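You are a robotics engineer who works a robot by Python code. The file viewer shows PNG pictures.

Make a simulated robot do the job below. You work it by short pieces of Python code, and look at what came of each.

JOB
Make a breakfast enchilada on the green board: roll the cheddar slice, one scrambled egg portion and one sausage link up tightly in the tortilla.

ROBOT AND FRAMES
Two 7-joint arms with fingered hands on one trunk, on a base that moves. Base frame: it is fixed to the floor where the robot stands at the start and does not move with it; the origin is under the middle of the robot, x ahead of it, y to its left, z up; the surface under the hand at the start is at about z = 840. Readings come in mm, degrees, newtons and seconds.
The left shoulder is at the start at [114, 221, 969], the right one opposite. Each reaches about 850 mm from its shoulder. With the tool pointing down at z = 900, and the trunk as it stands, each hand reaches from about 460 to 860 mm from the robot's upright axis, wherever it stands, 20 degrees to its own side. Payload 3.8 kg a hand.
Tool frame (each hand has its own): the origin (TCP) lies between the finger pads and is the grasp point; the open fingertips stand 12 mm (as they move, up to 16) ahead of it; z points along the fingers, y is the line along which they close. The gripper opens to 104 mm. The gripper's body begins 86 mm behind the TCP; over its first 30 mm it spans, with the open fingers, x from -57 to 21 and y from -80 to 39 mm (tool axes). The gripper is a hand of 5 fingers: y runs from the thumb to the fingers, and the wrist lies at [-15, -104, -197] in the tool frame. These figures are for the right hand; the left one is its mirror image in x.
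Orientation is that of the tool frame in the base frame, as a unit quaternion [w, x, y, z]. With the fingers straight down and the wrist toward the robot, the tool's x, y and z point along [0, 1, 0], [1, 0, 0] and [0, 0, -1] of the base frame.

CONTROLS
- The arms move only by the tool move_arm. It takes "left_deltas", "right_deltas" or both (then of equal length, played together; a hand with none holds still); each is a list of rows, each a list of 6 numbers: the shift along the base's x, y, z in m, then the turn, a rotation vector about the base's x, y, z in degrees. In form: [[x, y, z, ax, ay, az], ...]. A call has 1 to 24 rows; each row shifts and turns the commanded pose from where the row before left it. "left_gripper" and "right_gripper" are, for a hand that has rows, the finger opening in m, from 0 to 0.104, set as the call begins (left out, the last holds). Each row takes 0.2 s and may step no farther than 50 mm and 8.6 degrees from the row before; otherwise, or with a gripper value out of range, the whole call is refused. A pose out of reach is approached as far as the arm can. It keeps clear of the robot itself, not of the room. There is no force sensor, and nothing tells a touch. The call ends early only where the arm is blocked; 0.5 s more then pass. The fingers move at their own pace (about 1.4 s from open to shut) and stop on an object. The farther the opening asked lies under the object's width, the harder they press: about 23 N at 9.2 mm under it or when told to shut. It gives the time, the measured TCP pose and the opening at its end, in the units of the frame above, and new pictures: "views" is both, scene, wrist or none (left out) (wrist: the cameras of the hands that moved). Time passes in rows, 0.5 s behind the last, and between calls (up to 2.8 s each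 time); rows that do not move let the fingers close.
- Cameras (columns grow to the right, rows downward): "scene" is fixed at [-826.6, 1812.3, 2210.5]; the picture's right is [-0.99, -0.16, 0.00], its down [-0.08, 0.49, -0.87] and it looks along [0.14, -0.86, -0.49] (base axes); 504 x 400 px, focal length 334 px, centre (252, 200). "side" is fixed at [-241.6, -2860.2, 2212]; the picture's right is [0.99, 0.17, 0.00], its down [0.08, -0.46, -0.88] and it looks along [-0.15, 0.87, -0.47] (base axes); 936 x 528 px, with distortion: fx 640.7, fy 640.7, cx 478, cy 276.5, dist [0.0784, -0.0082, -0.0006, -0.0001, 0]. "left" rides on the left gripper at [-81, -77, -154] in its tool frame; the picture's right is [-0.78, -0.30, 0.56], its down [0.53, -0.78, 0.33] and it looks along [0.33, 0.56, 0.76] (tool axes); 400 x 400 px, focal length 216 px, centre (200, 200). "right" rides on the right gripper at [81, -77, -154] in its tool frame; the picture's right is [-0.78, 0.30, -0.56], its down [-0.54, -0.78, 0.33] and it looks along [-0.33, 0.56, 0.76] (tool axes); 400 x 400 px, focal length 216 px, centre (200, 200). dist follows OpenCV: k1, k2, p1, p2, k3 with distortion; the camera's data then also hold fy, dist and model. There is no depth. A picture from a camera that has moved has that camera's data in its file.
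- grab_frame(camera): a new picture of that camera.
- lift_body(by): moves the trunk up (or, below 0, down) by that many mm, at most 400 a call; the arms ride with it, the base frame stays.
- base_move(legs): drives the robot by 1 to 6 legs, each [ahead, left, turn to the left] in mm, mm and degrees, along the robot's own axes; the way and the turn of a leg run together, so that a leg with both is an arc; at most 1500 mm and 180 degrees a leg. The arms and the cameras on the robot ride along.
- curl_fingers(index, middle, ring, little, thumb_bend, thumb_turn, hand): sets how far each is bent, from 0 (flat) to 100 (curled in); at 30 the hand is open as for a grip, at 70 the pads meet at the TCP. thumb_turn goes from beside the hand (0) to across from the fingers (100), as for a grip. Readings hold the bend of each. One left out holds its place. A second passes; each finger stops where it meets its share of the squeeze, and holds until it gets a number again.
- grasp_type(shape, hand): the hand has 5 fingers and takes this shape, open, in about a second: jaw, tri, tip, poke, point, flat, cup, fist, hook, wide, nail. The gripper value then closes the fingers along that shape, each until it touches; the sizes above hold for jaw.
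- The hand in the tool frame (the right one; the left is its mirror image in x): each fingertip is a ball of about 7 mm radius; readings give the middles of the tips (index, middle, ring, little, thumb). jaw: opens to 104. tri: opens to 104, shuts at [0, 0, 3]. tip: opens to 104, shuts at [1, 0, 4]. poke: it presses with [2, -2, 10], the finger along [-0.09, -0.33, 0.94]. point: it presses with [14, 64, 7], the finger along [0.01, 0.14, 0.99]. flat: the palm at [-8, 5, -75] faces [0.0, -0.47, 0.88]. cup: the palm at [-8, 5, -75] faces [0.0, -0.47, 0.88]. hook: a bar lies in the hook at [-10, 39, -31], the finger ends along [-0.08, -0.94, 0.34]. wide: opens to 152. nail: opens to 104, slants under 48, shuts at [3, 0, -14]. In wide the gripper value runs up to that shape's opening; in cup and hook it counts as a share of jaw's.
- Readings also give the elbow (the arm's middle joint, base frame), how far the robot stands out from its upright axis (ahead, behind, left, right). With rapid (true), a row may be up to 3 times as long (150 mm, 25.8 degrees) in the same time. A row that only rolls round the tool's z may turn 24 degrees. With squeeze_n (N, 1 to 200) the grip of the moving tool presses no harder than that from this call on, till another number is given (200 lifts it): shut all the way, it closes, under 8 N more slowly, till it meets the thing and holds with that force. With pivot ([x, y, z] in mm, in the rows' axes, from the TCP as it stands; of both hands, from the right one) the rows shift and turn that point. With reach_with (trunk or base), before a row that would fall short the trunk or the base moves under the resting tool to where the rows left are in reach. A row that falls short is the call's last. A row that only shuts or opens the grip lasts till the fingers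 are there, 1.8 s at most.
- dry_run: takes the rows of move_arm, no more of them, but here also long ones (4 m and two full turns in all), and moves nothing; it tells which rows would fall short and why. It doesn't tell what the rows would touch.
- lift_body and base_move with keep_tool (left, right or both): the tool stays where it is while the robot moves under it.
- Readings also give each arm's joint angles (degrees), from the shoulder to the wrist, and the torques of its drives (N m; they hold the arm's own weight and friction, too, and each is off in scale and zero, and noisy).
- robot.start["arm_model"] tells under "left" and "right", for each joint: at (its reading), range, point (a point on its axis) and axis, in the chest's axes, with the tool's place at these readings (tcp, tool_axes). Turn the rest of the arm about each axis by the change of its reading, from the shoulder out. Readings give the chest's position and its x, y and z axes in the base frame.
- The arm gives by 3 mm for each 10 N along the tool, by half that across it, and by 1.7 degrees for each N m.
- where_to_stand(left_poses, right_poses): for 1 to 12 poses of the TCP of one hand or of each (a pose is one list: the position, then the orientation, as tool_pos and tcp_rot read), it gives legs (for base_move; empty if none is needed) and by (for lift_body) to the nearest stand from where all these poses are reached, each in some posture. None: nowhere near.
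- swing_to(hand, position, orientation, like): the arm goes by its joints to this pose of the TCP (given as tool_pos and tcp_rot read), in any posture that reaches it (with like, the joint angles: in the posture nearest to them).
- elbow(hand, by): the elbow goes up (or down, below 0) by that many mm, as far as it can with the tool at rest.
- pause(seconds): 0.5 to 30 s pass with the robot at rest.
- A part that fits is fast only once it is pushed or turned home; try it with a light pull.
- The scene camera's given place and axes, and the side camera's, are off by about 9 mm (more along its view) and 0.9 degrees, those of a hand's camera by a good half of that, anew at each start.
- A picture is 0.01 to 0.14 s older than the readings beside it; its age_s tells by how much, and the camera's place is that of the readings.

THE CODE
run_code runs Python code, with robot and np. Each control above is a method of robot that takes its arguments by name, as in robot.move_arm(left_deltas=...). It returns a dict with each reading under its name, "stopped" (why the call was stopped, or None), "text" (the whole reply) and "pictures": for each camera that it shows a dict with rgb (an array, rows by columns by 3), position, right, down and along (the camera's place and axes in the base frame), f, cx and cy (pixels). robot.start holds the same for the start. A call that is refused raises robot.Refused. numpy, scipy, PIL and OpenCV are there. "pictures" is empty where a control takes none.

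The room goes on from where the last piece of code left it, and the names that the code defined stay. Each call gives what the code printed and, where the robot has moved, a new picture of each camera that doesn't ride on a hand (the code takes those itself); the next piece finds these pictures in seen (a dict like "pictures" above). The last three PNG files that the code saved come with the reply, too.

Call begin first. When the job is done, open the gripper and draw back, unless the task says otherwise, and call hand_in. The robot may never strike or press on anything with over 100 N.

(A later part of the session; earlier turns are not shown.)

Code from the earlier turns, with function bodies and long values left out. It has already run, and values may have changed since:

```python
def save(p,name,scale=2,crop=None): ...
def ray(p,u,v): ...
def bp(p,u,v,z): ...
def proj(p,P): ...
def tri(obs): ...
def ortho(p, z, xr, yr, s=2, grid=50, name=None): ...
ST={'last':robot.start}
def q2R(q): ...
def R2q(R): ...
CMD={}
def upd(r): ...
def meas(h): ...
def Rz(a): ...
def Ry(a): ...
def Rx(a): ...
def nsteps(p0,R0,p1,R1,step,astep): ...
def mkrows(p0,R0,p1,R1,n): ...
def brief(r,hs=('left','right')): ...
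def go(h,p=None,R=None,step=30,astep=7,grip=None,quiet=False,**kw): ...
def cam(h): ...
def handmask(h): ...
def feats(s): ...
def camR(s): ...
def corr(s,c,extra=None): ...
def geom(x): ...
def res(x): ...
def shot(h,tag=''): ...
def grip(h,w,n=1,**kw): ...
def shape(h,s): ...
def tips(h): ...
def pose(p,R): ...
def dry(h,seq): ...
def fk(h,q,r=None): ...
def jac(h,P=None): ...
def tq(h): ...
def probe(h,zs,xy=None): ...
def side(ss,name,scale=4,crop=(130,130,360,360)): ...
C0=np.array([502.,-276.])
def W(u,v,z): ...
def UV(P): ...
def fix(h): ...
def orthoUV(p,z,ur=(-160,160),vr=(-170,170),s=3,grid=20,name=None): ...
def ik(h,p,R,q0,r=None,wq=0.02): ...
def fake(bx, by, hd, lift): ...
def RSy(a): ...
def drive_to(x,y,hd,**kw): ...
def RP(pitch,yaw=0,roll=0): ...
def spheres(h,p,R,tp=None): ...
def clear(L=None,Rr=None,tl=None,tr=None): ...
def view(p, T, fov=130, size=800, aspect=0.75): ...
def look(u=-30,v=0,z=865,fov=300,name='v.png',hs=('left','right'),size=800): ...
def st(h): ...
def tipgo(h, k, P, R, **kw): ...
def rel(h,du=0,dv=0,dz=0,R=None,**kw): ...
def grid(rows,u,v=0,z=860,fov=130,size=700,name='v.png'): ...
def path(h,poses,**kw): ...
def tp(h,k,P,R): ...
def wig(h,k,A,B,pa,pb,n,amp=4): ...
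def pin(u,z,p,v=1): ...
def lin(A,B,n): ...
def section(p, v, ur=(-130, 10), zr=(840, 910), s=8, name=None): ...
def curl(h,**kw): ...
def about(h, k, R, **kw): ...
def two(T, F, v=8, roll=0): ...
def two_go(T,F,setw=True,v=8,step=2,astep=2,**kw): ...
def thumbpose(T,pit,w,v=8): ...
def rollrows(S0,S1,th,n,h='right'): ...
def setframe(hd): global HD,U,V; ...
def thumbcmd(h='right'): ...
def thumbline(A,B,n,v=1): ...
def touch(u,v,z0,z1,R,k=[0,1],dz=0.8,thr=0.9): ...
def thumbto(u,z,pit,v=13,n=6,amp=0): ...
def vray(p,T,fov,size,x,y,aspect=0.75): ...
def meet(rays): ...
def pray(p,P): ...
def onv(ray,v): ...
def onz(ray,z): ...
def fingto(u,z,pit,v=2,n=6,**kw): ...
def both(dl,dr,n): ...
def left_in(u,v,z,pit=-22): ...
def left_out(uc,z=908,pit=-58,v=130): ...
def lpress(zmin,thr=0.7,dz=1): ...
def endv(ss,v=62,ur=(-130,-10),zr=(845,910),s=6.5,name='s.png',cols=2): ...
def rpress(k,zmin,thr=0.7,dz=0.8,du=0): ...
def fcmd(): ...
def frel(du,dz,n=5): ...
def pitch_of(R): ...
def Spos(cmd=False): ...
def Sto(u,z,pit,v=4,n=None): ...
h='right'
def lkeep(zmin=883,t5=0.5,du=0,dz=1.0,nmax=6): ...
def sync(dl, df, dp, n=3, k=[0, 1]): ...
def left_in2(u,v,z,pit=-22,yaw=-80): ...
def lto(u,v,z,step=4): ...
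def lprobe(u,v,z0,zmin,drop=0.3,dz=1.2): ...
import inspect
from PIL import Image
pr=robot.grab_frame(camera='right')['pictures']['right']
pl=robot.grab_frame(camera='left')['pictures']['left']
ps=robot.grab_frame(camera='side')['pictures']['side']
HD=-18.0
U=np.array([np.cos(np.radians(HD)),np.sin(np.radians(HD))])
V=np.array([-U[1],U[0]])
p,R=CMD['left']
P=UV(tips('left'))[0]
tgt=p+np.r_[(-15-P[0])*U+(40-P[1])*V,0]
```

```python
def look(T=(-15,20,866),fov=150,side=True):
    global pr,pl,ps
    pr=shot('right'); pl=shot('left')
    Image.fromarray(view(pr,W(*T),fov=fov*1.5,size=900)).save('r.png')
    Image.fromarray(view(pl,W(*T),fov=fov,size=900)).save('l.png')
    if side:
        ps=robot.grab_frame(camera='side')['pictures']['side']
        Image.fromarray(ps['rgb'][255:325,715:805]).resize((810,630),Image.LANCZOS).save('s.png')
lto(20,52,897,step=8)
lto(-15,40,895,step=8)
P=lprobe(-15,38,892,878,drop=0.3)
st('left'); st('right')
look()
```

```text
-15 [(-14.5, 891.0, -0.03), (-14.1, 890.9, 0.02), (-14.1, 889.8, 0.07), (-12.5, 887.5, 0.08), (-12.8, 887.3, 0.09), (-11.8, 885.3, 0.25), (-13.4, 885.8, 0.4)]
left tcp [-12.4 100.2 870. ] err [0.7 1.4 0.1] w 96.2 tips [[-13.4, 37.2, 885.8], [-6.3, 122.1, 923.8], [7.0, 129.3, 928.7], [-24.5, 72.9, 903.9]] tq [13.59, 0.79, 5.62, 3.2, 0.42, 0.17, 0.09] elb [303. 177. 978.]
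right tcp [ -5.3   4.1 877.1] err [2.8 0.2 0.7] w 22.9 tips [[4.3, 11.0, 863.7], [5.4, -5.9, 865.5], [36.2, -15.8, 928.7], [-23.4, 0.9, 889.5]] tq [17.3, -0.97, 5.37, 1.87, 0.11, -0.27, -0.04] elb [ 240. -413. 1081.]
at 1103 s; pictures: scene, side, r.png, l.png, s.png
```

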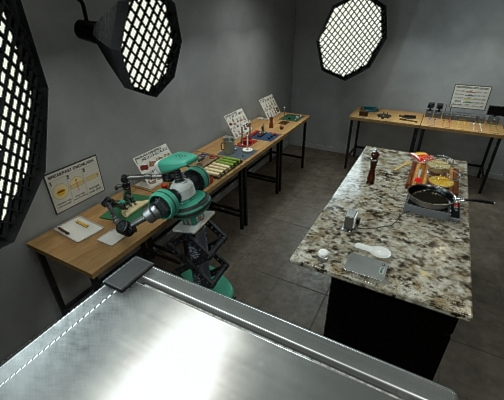

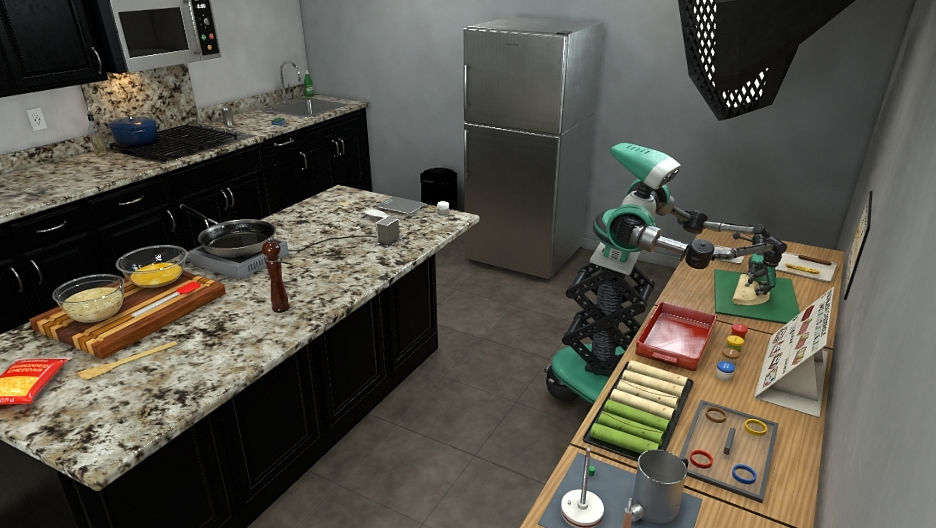

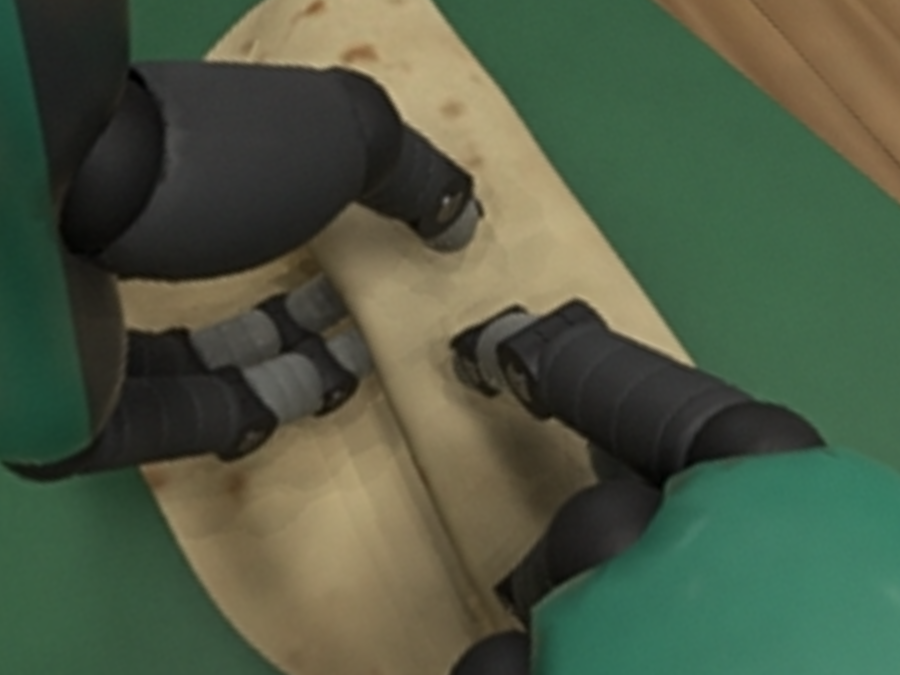

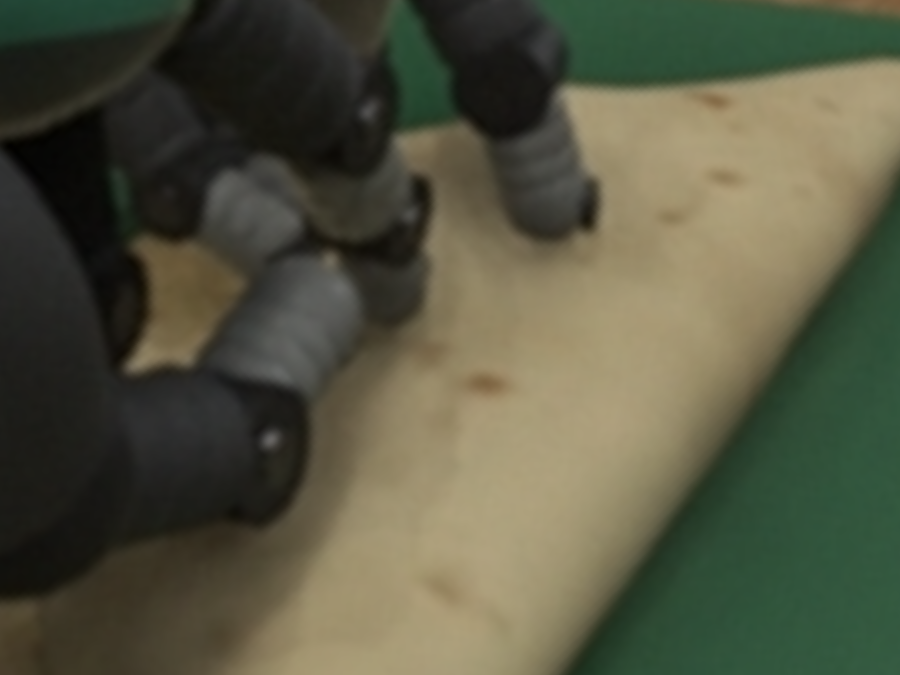

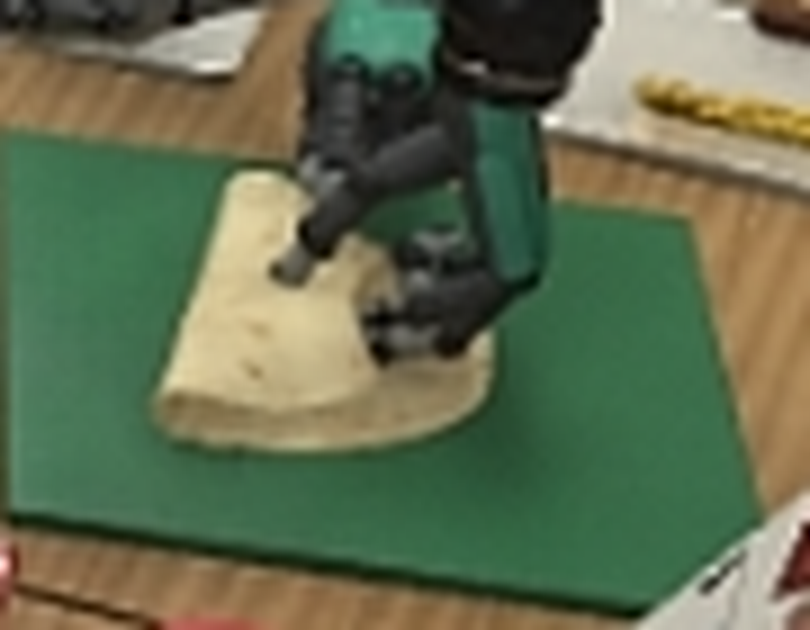

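```python
rel('left',dz=-0.7,step=3,quiet=True); st('left')
curl(h,thumb_bend=48); st('right')
F=UV(tips(h))[[0,1]].mean(0)
ps_=[tp(h,[0,1],W(F[0]-2.5+du,F[1],F[2]-0.7+dz),RP(pit,yaw)) for du,dz,pit,yaw in [(2,0.3,39,6),(4,0.8,36,5),(6,1.5,33,4),(7,2,30,3)]]
print([clear(Rr=x) for x in ps_])
path(h,ps_); st('right'); st('left')
look()
```

```text
left tcp [-12.  101.  871.2] err [1.  2.3 2. ] w 0.0 tips [[-13.6, 37.5, 885.7], [-6.0, 123.0, 925.0], [7.3, 130.3, 929.9], [-24.2, 73.8, 905.2]] tq [13.0, 0.87, 5.14, 3.07, 0.39, 0.09, 0.03] elb [306. 178. 976.]
right tcp [ -5.4   4.  877.1] err [2.7 0.2 0.7] w 38.2 tips [[4.3, 11.0, 863.7], [5.3, -6.0, 865.5], [35.9, -15.9, 928.8], [-33.9, -2.7, 898.5]] tq [17.58, -0.46, 5.4, 1.9, 0.15, -0.29, -0.01] elb [ 240. -413. 1081.]
[(13, 4, 36, 873, 853), (12, 4, 36, 873, 854), (12, 4, 36, 873, 855), (12, 4, 36, 873, 855)]
right tcp [-3.000e-01  5.600e+00  8.749e+02] err [ 2.7  1.  -1.3] w 39.2 tips [[12.2, 11.9, 863.7], [12.3, -4.7, 863.6], [29.1, -17.6, 933.1], [-34.1, 0.3, 890.9]] tq [17.43, -0.72, 7.31, 1.36, -0.01, -0.04, -0.05] elb [ 221. -452. 1079.]
left tcp [-12.  100.5 870.8] err [1.  1.7 1.6] w 96.1 tips [[-13.8, 37.0, 885.4], [-6.1, 122.6, 924.6], [7.3, 129.9, 929.4], [-24.3, 73.4, 904.8]] tq [13.51, 0.96, 5.16, 3.04, 0.18, 0.09, 0.08] elb [304. 178. 977.]
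at 1106 s; pictures: scene, side, r.png, l.png, s.png
```

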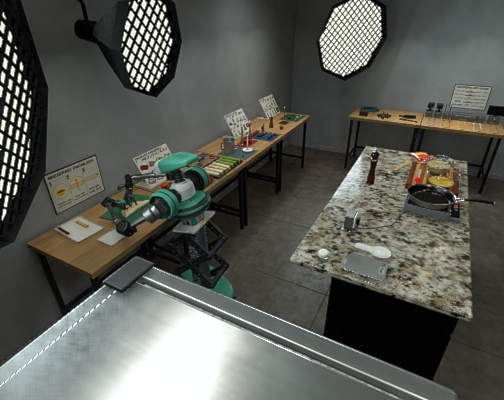

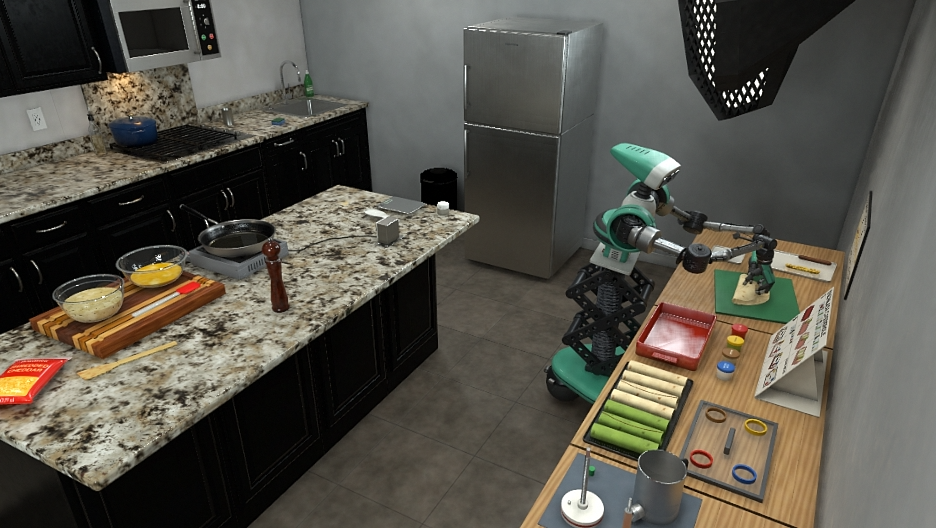

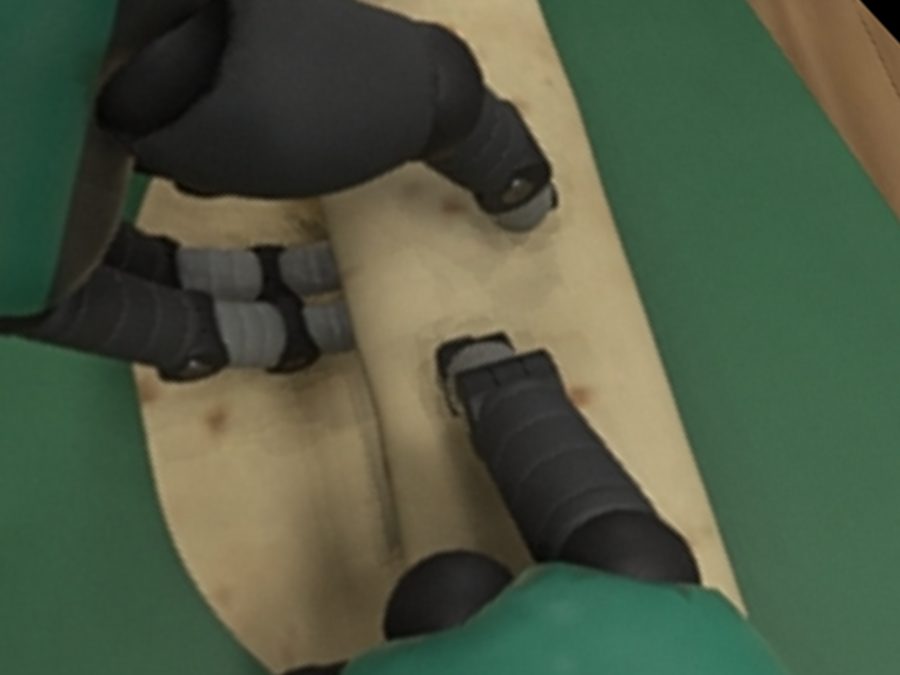

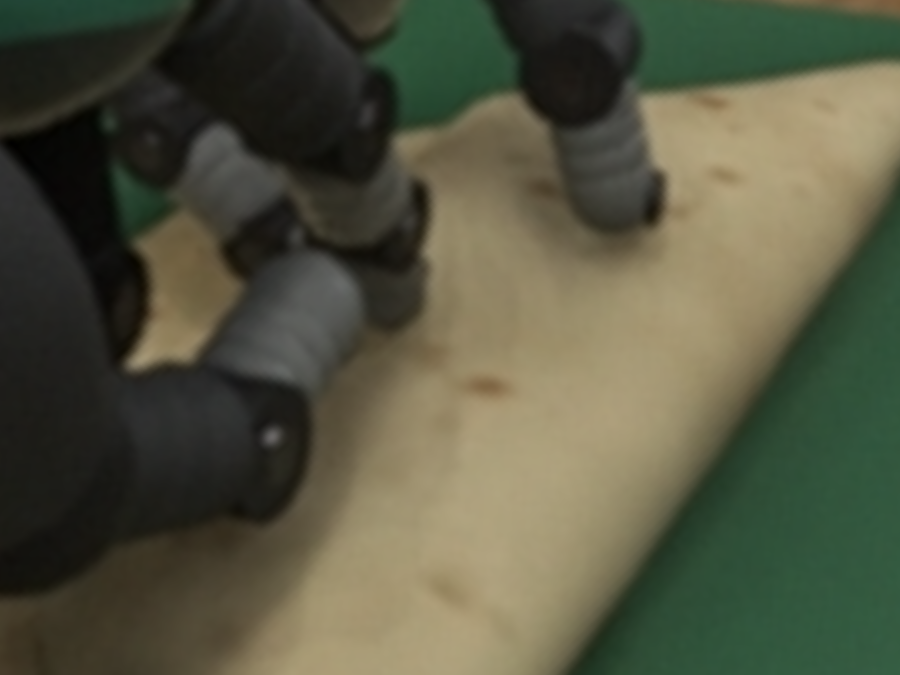

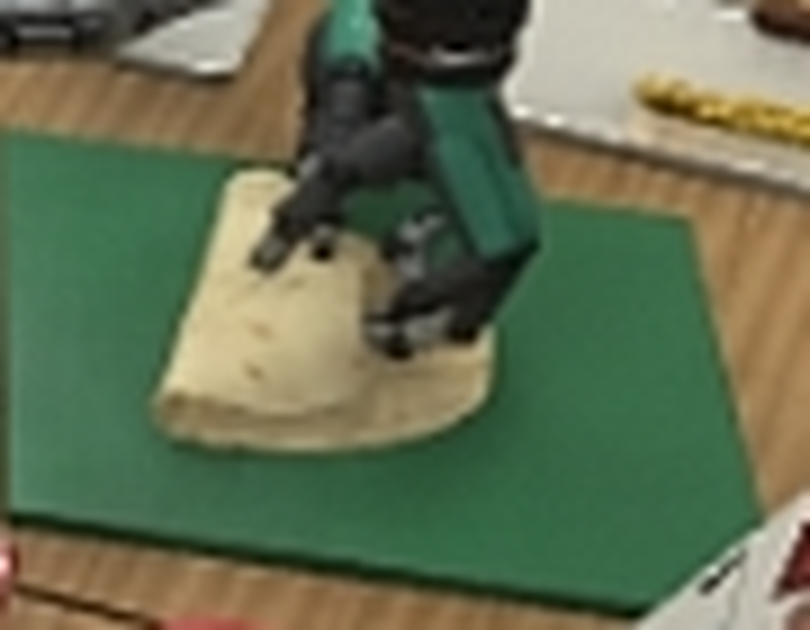

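```python
for i in range(4):
    sync((0,0,0),(-2,0,-0.2 if i<2 else 0),0,n=1)
look()
```

```text
L [-14.   36.3 885.3] 13.29 0.2 | R [[10.6, 13.0, 866.0], [10.8, -3.6, 865.9], [-35.6, 1.4, 893.2]] 30 17.07 -0.01
L [-14.2  38.6 885.7] 13.05 0.09 | R [[7.6, 13.0, 863.5], [7.7, -3.6, 863.4], [-38.6, 1.3, 890.7]] 30 17.26 0.01
L [-13.6  36.9 886.4] 13.51 0.17 | R [[6.6, 12.3, 864.8], [6.7, -4.3, 864.7], [-39.6, 0.8, 892.1]] 30 17.38 -0.02
L [-13.6  37.3 886.1] 13.13 0.07 | R [[4.8, 12.1, 864.3], [5.6, -5.4, 865.1], [-40.8, -0.4, 892.4]] 30 16.58 0.22
at 1110 s; pictures: scene, side, r.png, l.png, s.png
```

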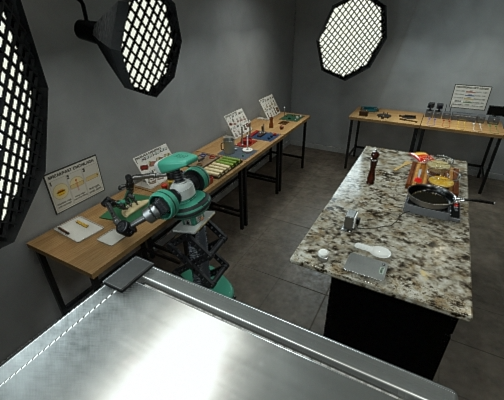

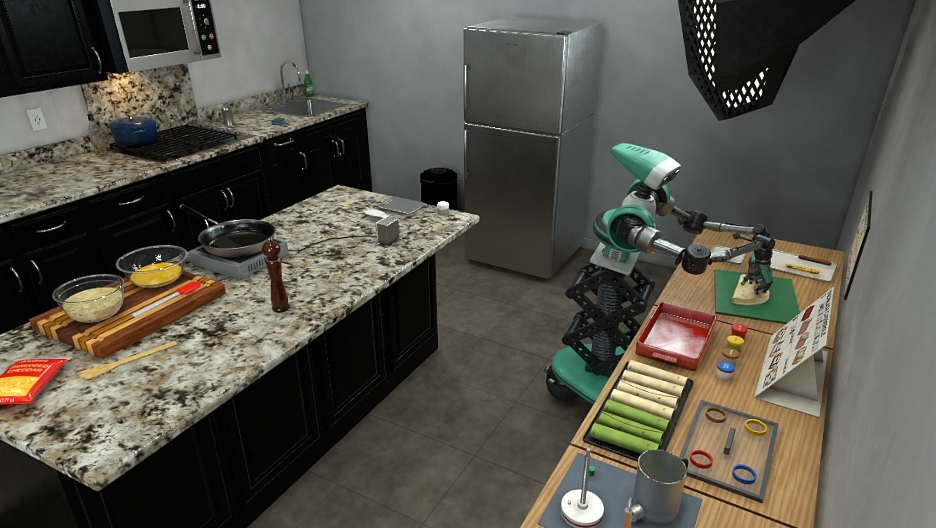

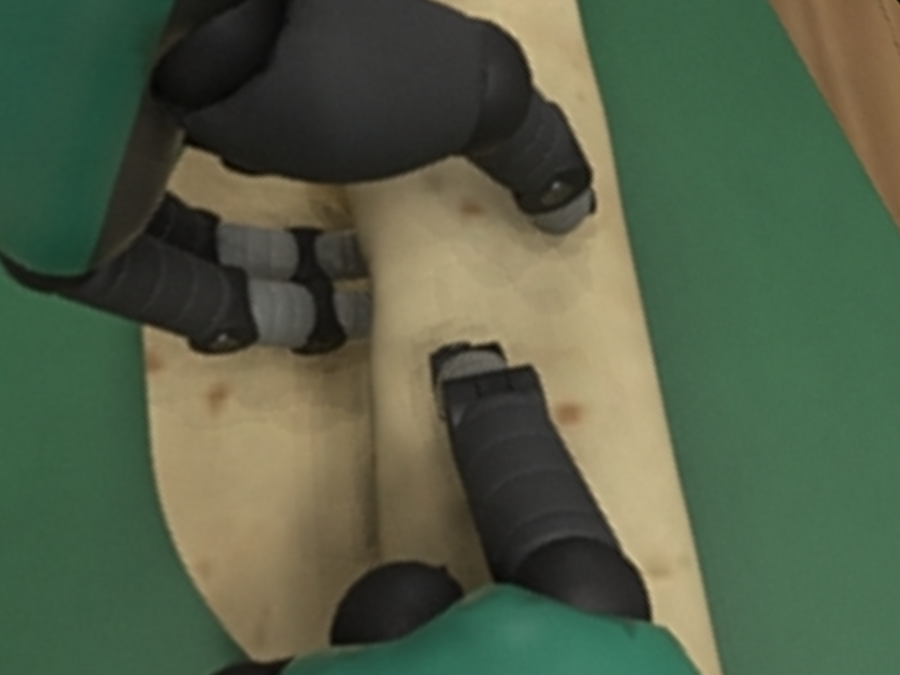

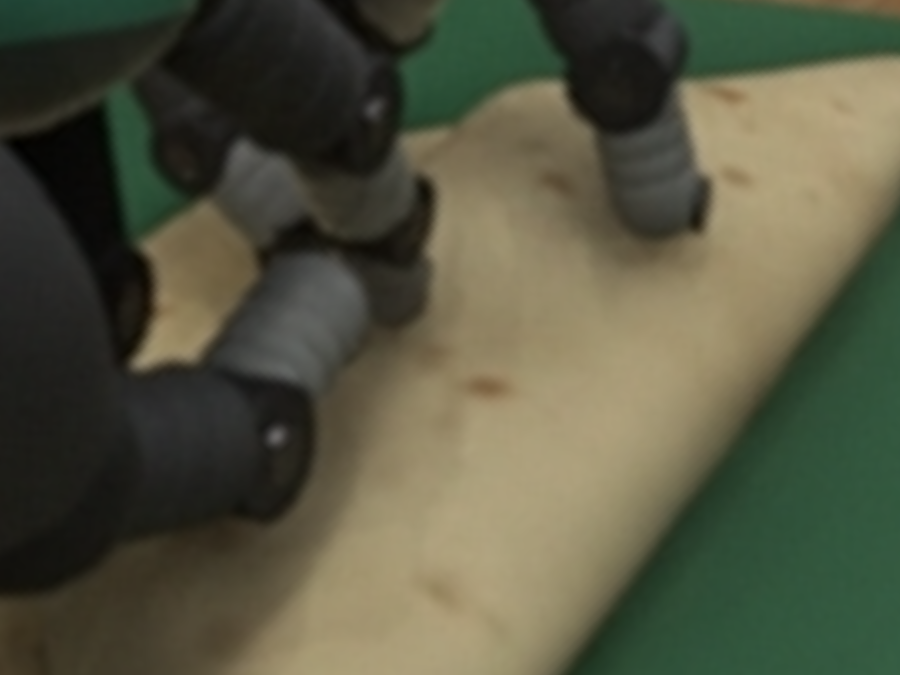

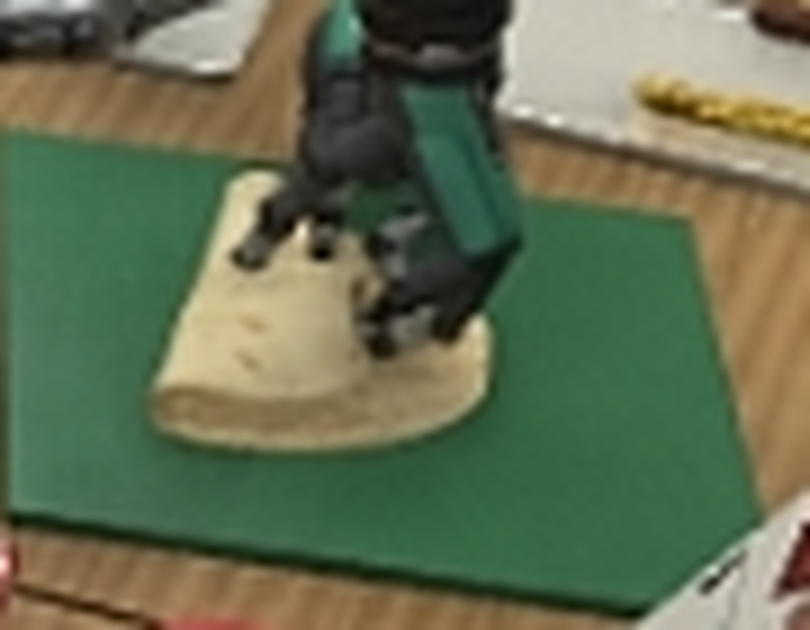

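```python
sync((3,0,0),(1.5,0,-0.6),0,n=2)
sync((3,0,-0.2),(1.5,0,-0.6),0,n=2)
sync((3,0,-0.4),(1.5,0,0),0,n=2)
sync((3,0,-0.5),(1.5,0,0),0,n=2)
look()
```

```text
L [-12.6  39.  884.1] 12.91 -0.25 | R [[3.3, 12.9, 863.0], [4.0, -4.5, 863.8], [-42.3, 0.5, 891.1]] 30 17.44 0.44
L [ -7.1  37.3 886.6] 13.2 -0.36 | R [[7.7, 12.1, 860.5], [7.7, -5.1, 862.2], [-38.5, -0.1, 889.6]] 30 17.88 0.15
L [ -5.1  36.6 884.6] 13.54 -0.44 | R [[7.9, 12.9, 862.3], [8.2, -4.4, 862.9], [-38.4, 0.7, 891.4]] 30 18.04 0.19
L [ -3.1  37.2 885.5] 12.59 -0.36 | R [[9.1, 12.5, 861.7], [9.4, -4.9, 862.3], [-37.2, 0.3, 890.8]] 30 17.85 0.1
at 1115 s; pictures: scene, side, r.png, l.png, s.png
```

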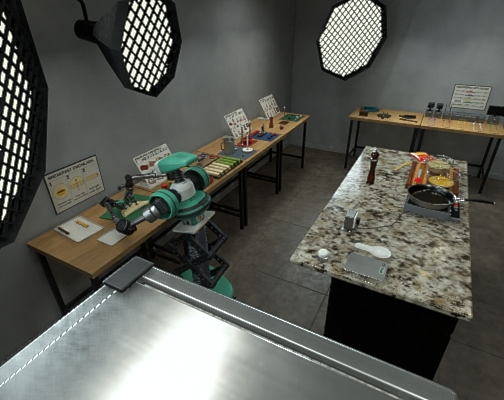

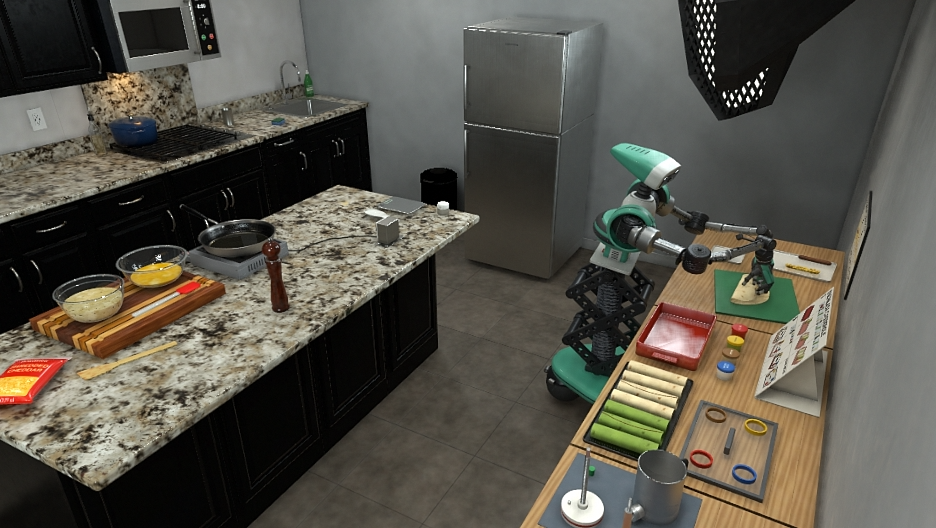

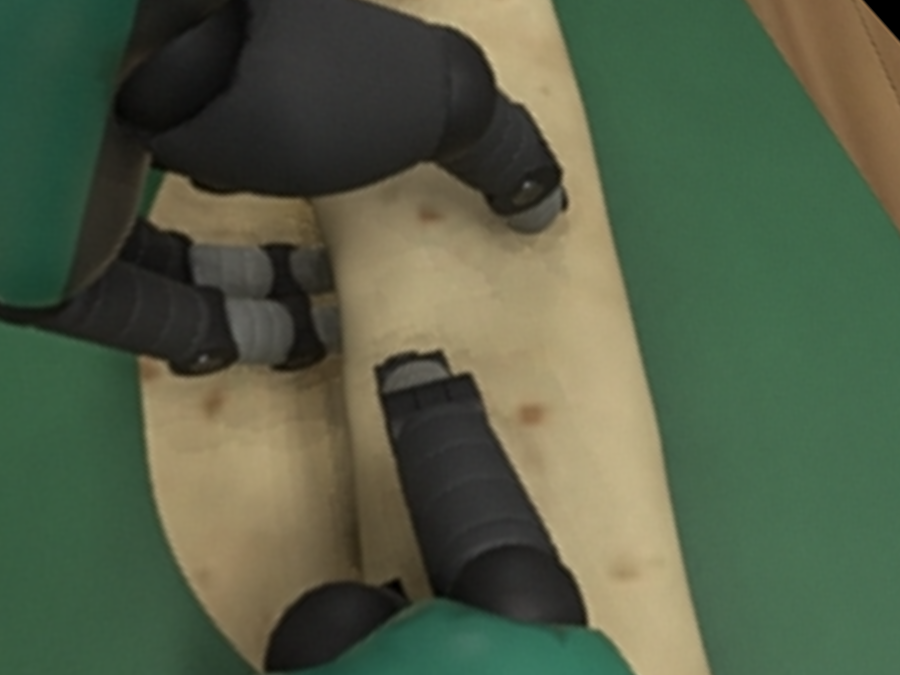

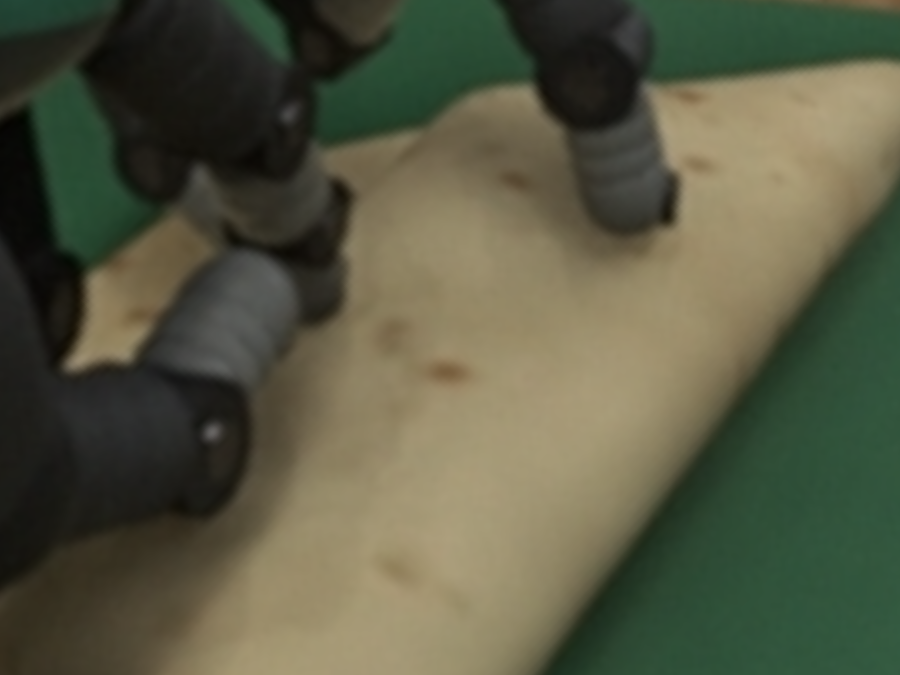

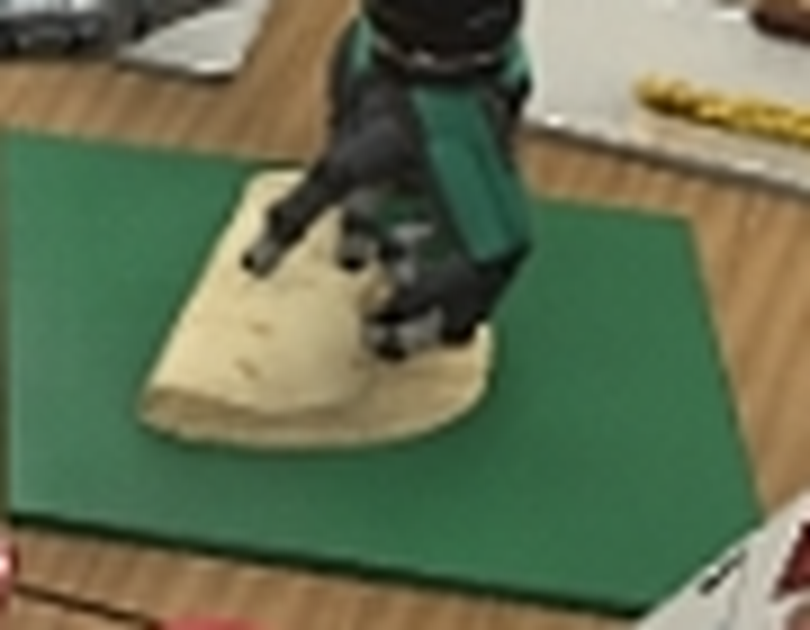

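```python
sync((0,0,1.3),(3,0,0.5),0,n=2)
pr=shot('right'); pl=shot('left')
a=orthoUV(pr,853,ur=(-100,100),vr=(-150,160),s=3,name='a.png')
b=orthoUV(pr,880,ur=(-100,100),vr=(-150,160),s=3,name='b.png')
c=orthoUV(pl,880,ur=(-100,100),vr=(-150,160),s=3,name='c.png')
print(UV(pr['position']),UV(pl['position']))
```

```text
L [ -3.1  39.6 883.7] 13.91 0.44 | R [[11.9, 12.2, 863.2], [12.6, -5.0, 863.5], [-33.5, 0.3, 891.2]] 30 17.72 -0.09
[   1.57148151   89.1004192  1050.87831295] [-105.7130976   192.20217729  996.783778  ]
at 1119 s; pictures: scene, side, a.png, b.png, c.png
```

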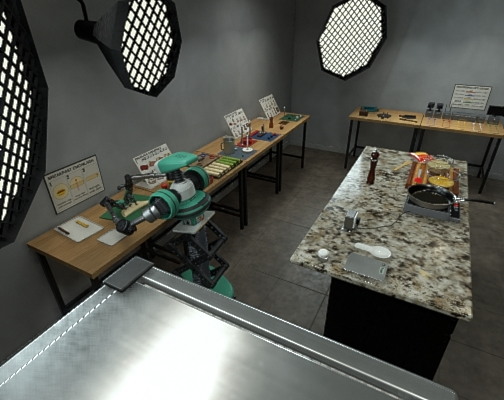

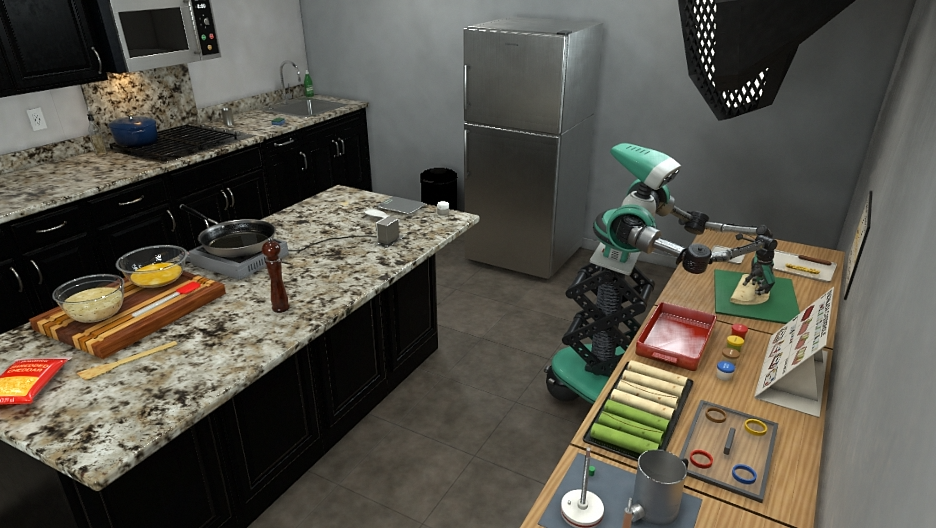

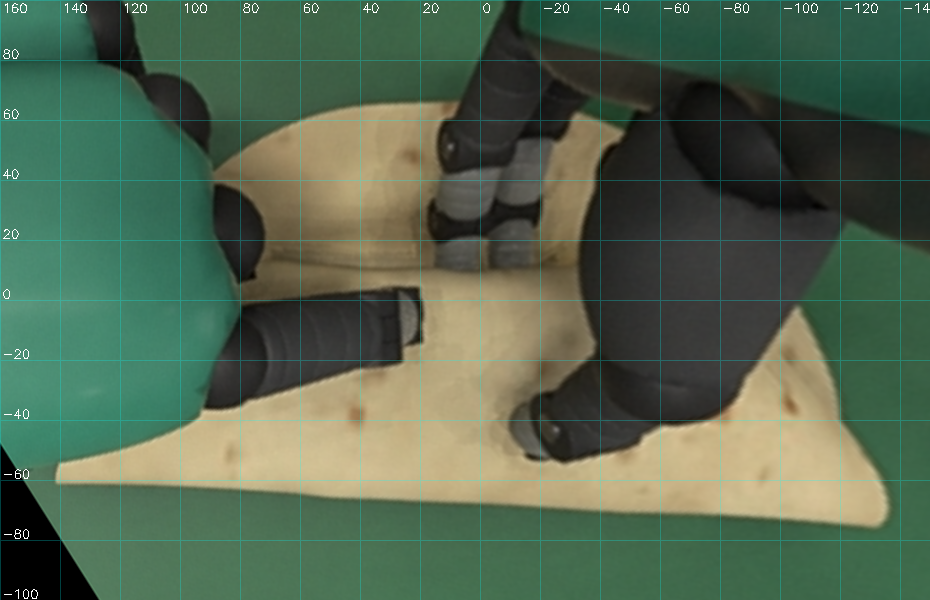

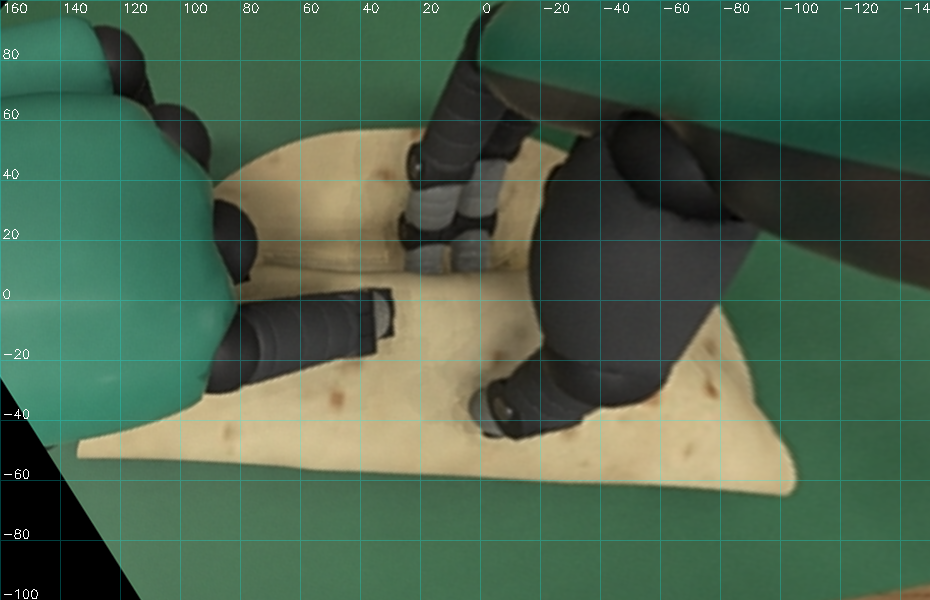

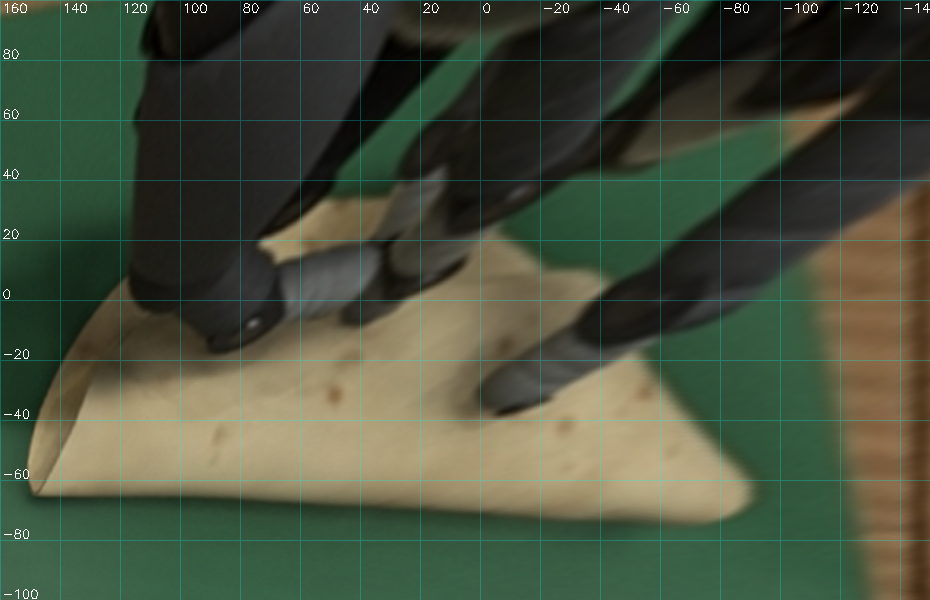

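```python
curl(h,thumb_bend=35); st('right')
t=np.array(ST['last']['right_fingertips']); F=UV(CMD[h][0]+CMD[h][1].apply(t[[0,1]].mean(0))); print(F)
for pit in (25,20,15,10):
    x=tp(h,[0,1],W(*F),RP(pit,0)); print(pit,clear(Rr=x),np.round(UV(x[0]+x[1].apply(t[4])),1))
```

```text
right tcp [2.00e-01 5.50e+00 8.75e+02] err [ 2.2  0.9 -0.1] w 40.5 tips [[11.9, 12.2, 863.1], [12.6, -5.0, 863.4], [29.7, -17.7, 933.1], [-33.9, 0.8, 891.8]] tq [17.9, -0.14, 7.23, 1.73, -0.06, 0.06, -0.03] elb [ 224. -451. 1081.]
[ 10.12920937   2.69330023 863.45746399]
25 (11, 4, 36, 874, 853) [-38.6   2.2 887.6]
20 (12, 4, 36, 874, 853) [-40.5   2.2 883.3]
15 (14, 0, 1, 874, 853) [-42.    2.2 878.8]
10 (13, 0, 1, 874, 853) [-43.2   2.2 874.2]
at 1120 s; pictures: scene, side
```

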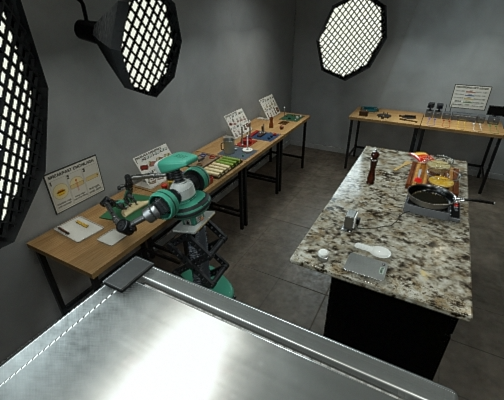

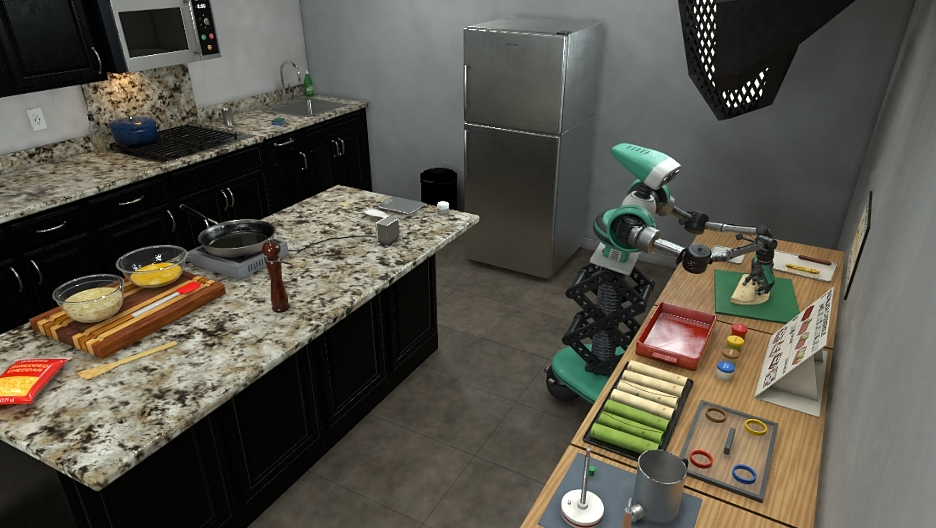

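```python
print(ST['last']['right_bend'],ST['last']['right_fingertips'])
r=upd(robot.move_arm(right_deltas=[[0,0,0,0,0,0]],squeeze_n=15)); print(r['right_bend'],r['right_fingertips'])
r=curl(h,thumb_bend=35); print(r['right_bend'],r['right_fingertips']); st('right')
```

```text
[63.0, 63.0, 100.0, 100.0, 48.0, 100.0] [[6.1, 16.4, 4.2], [-11.2, 16.1, 4.0], [-24.7, -5.0, -64.4], [-36.8, -6.4, -69.8], [-3.0, -38.1, 2.8]]
[63.0, 63.0, 100.0, 100.0, 34.0, 100.0] [[6.1, 16.4, 4.2], [-11.2, 16.1, 4.0], [-24.7, -5.0, -64.4], [-36.8, -6.4, -69.8], [-5.3, -49.3, 3.6]]
[63.0, 63.0, 100.0, 100.0, 33.0, 100.0] [[6.1, 16.4, 4.2], [-11.2, 16.1, 4.0], [-24.7, -5.0, -64.4], [-36.8, -6.4, -69.8], [-6.3, -53.2, 3.1]]
right tcp [2.00e-01 5.60e+00 8.75e+02] err [ 2.2  1.  -0.1] w 55.1 tips [[11.9, 12.3, 863.1], [12.6, -4.9, 863.4], [29.6, -17.6, 933.1], [-46.9, -3.1, 899.2]] tq [17.69, -0.58, 6.88, 1.63, -0.07, 0.1, 0.01] elb [ 224. -451. 1081.]
at 1122 s; pictures: scene, side
```

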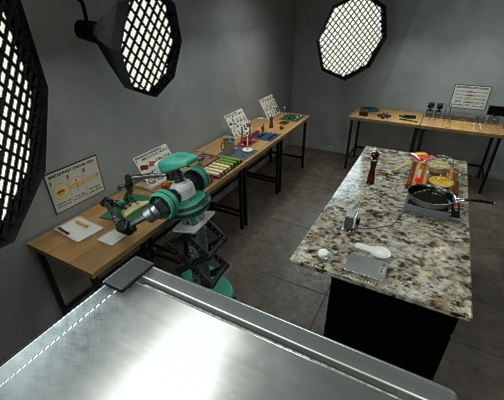

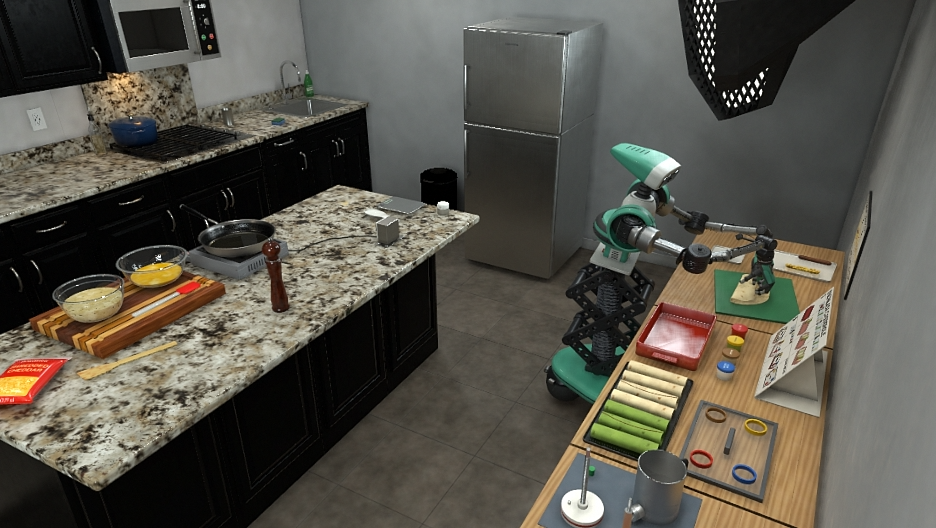

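```python
def rpt():
    r=ST['last']; qr=r['right_joint torques']; ql=r['left_joint torques']
    print('R',np.round(UV(tips(h))[[0,1,4]],1).tolist(),round(pitch_of(meas(h)[1]),1),qr[0],qr[3:],r['right_bend'][0],r['right_bend'][1],r['right_bend'][4],'| L',np.round(UV(tips('left'))[0],1),ql[4])
def Fcmd(k=[0,1]):
    t=np.array(ST['last']['right_fingertips'])[k]; t=t.mean(0) if t.ndim>1 else t
    return UV(CMD[h][0]+CMD[h][1].apply(t))
F=Fcmd(); print(F)
path(h,[tp(h,[0,1],W(F[0]+0.3*i,F[1],F[2]),RP(p_,y_)) for i,(p_,y_) in enumerate([(28,2),(26,1),(24,0),(22,-1)],1)]); rpt()
F=Fcmd()
for p_ in (20,18,16):
    path(h,[tp(h,[0,1],W(*F),RP(p_+1,-1)),tp(h,[0,1],W(*F),RP(p_,-1))]); rpt()
print(clear())
look()
```

```text
[ 10.12920937   2.69330023 863.45746399]
R [[14.3, 13.2, 863.0], [13.8, -4.1, 863.3], [-49.9, 1.7, 890.3]] 22.2 16.65 [1.5, -0.16, 0.15, -0.05] 63.0 63.0 33.0 | L [ -3.2  38.4 884.5] 0.56
R [[15.3, 12.9, 863.6], [14.8, -4.4, 863.8], [-50.0, 1.5, 888.3]] 20.0 16.09 [2.0, -0.37, 0.17, 0.02] 63.0 63.0 33.0 | L [ -3.   39.5 883.6] 0.32
R [[15.3, 13.1, 863.9], [14.8, -4.2, 864.1], [-50.7, 1.5, 886.4]] 18.0 15.78 [1.72, -0.28, 0.17, -0.03] 63.0 63.0 33.0 | L [ -3.   38.1 884.3] 0.48
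R [[13.0, 12.2, 863.6], [12.5, -5.1, 863.8], [-53.8, 0.7, 884.0]] 16.1 15.24 [1.12, -0.19, 0.02, -0.06] 63.0 63.0 33.0 | L [ -1.9  36.5 883.2] 0.27
(14, 4, 36, 873, 853)
at 1126 s; pictures: scene, side, r.png, l.png, s.png
```

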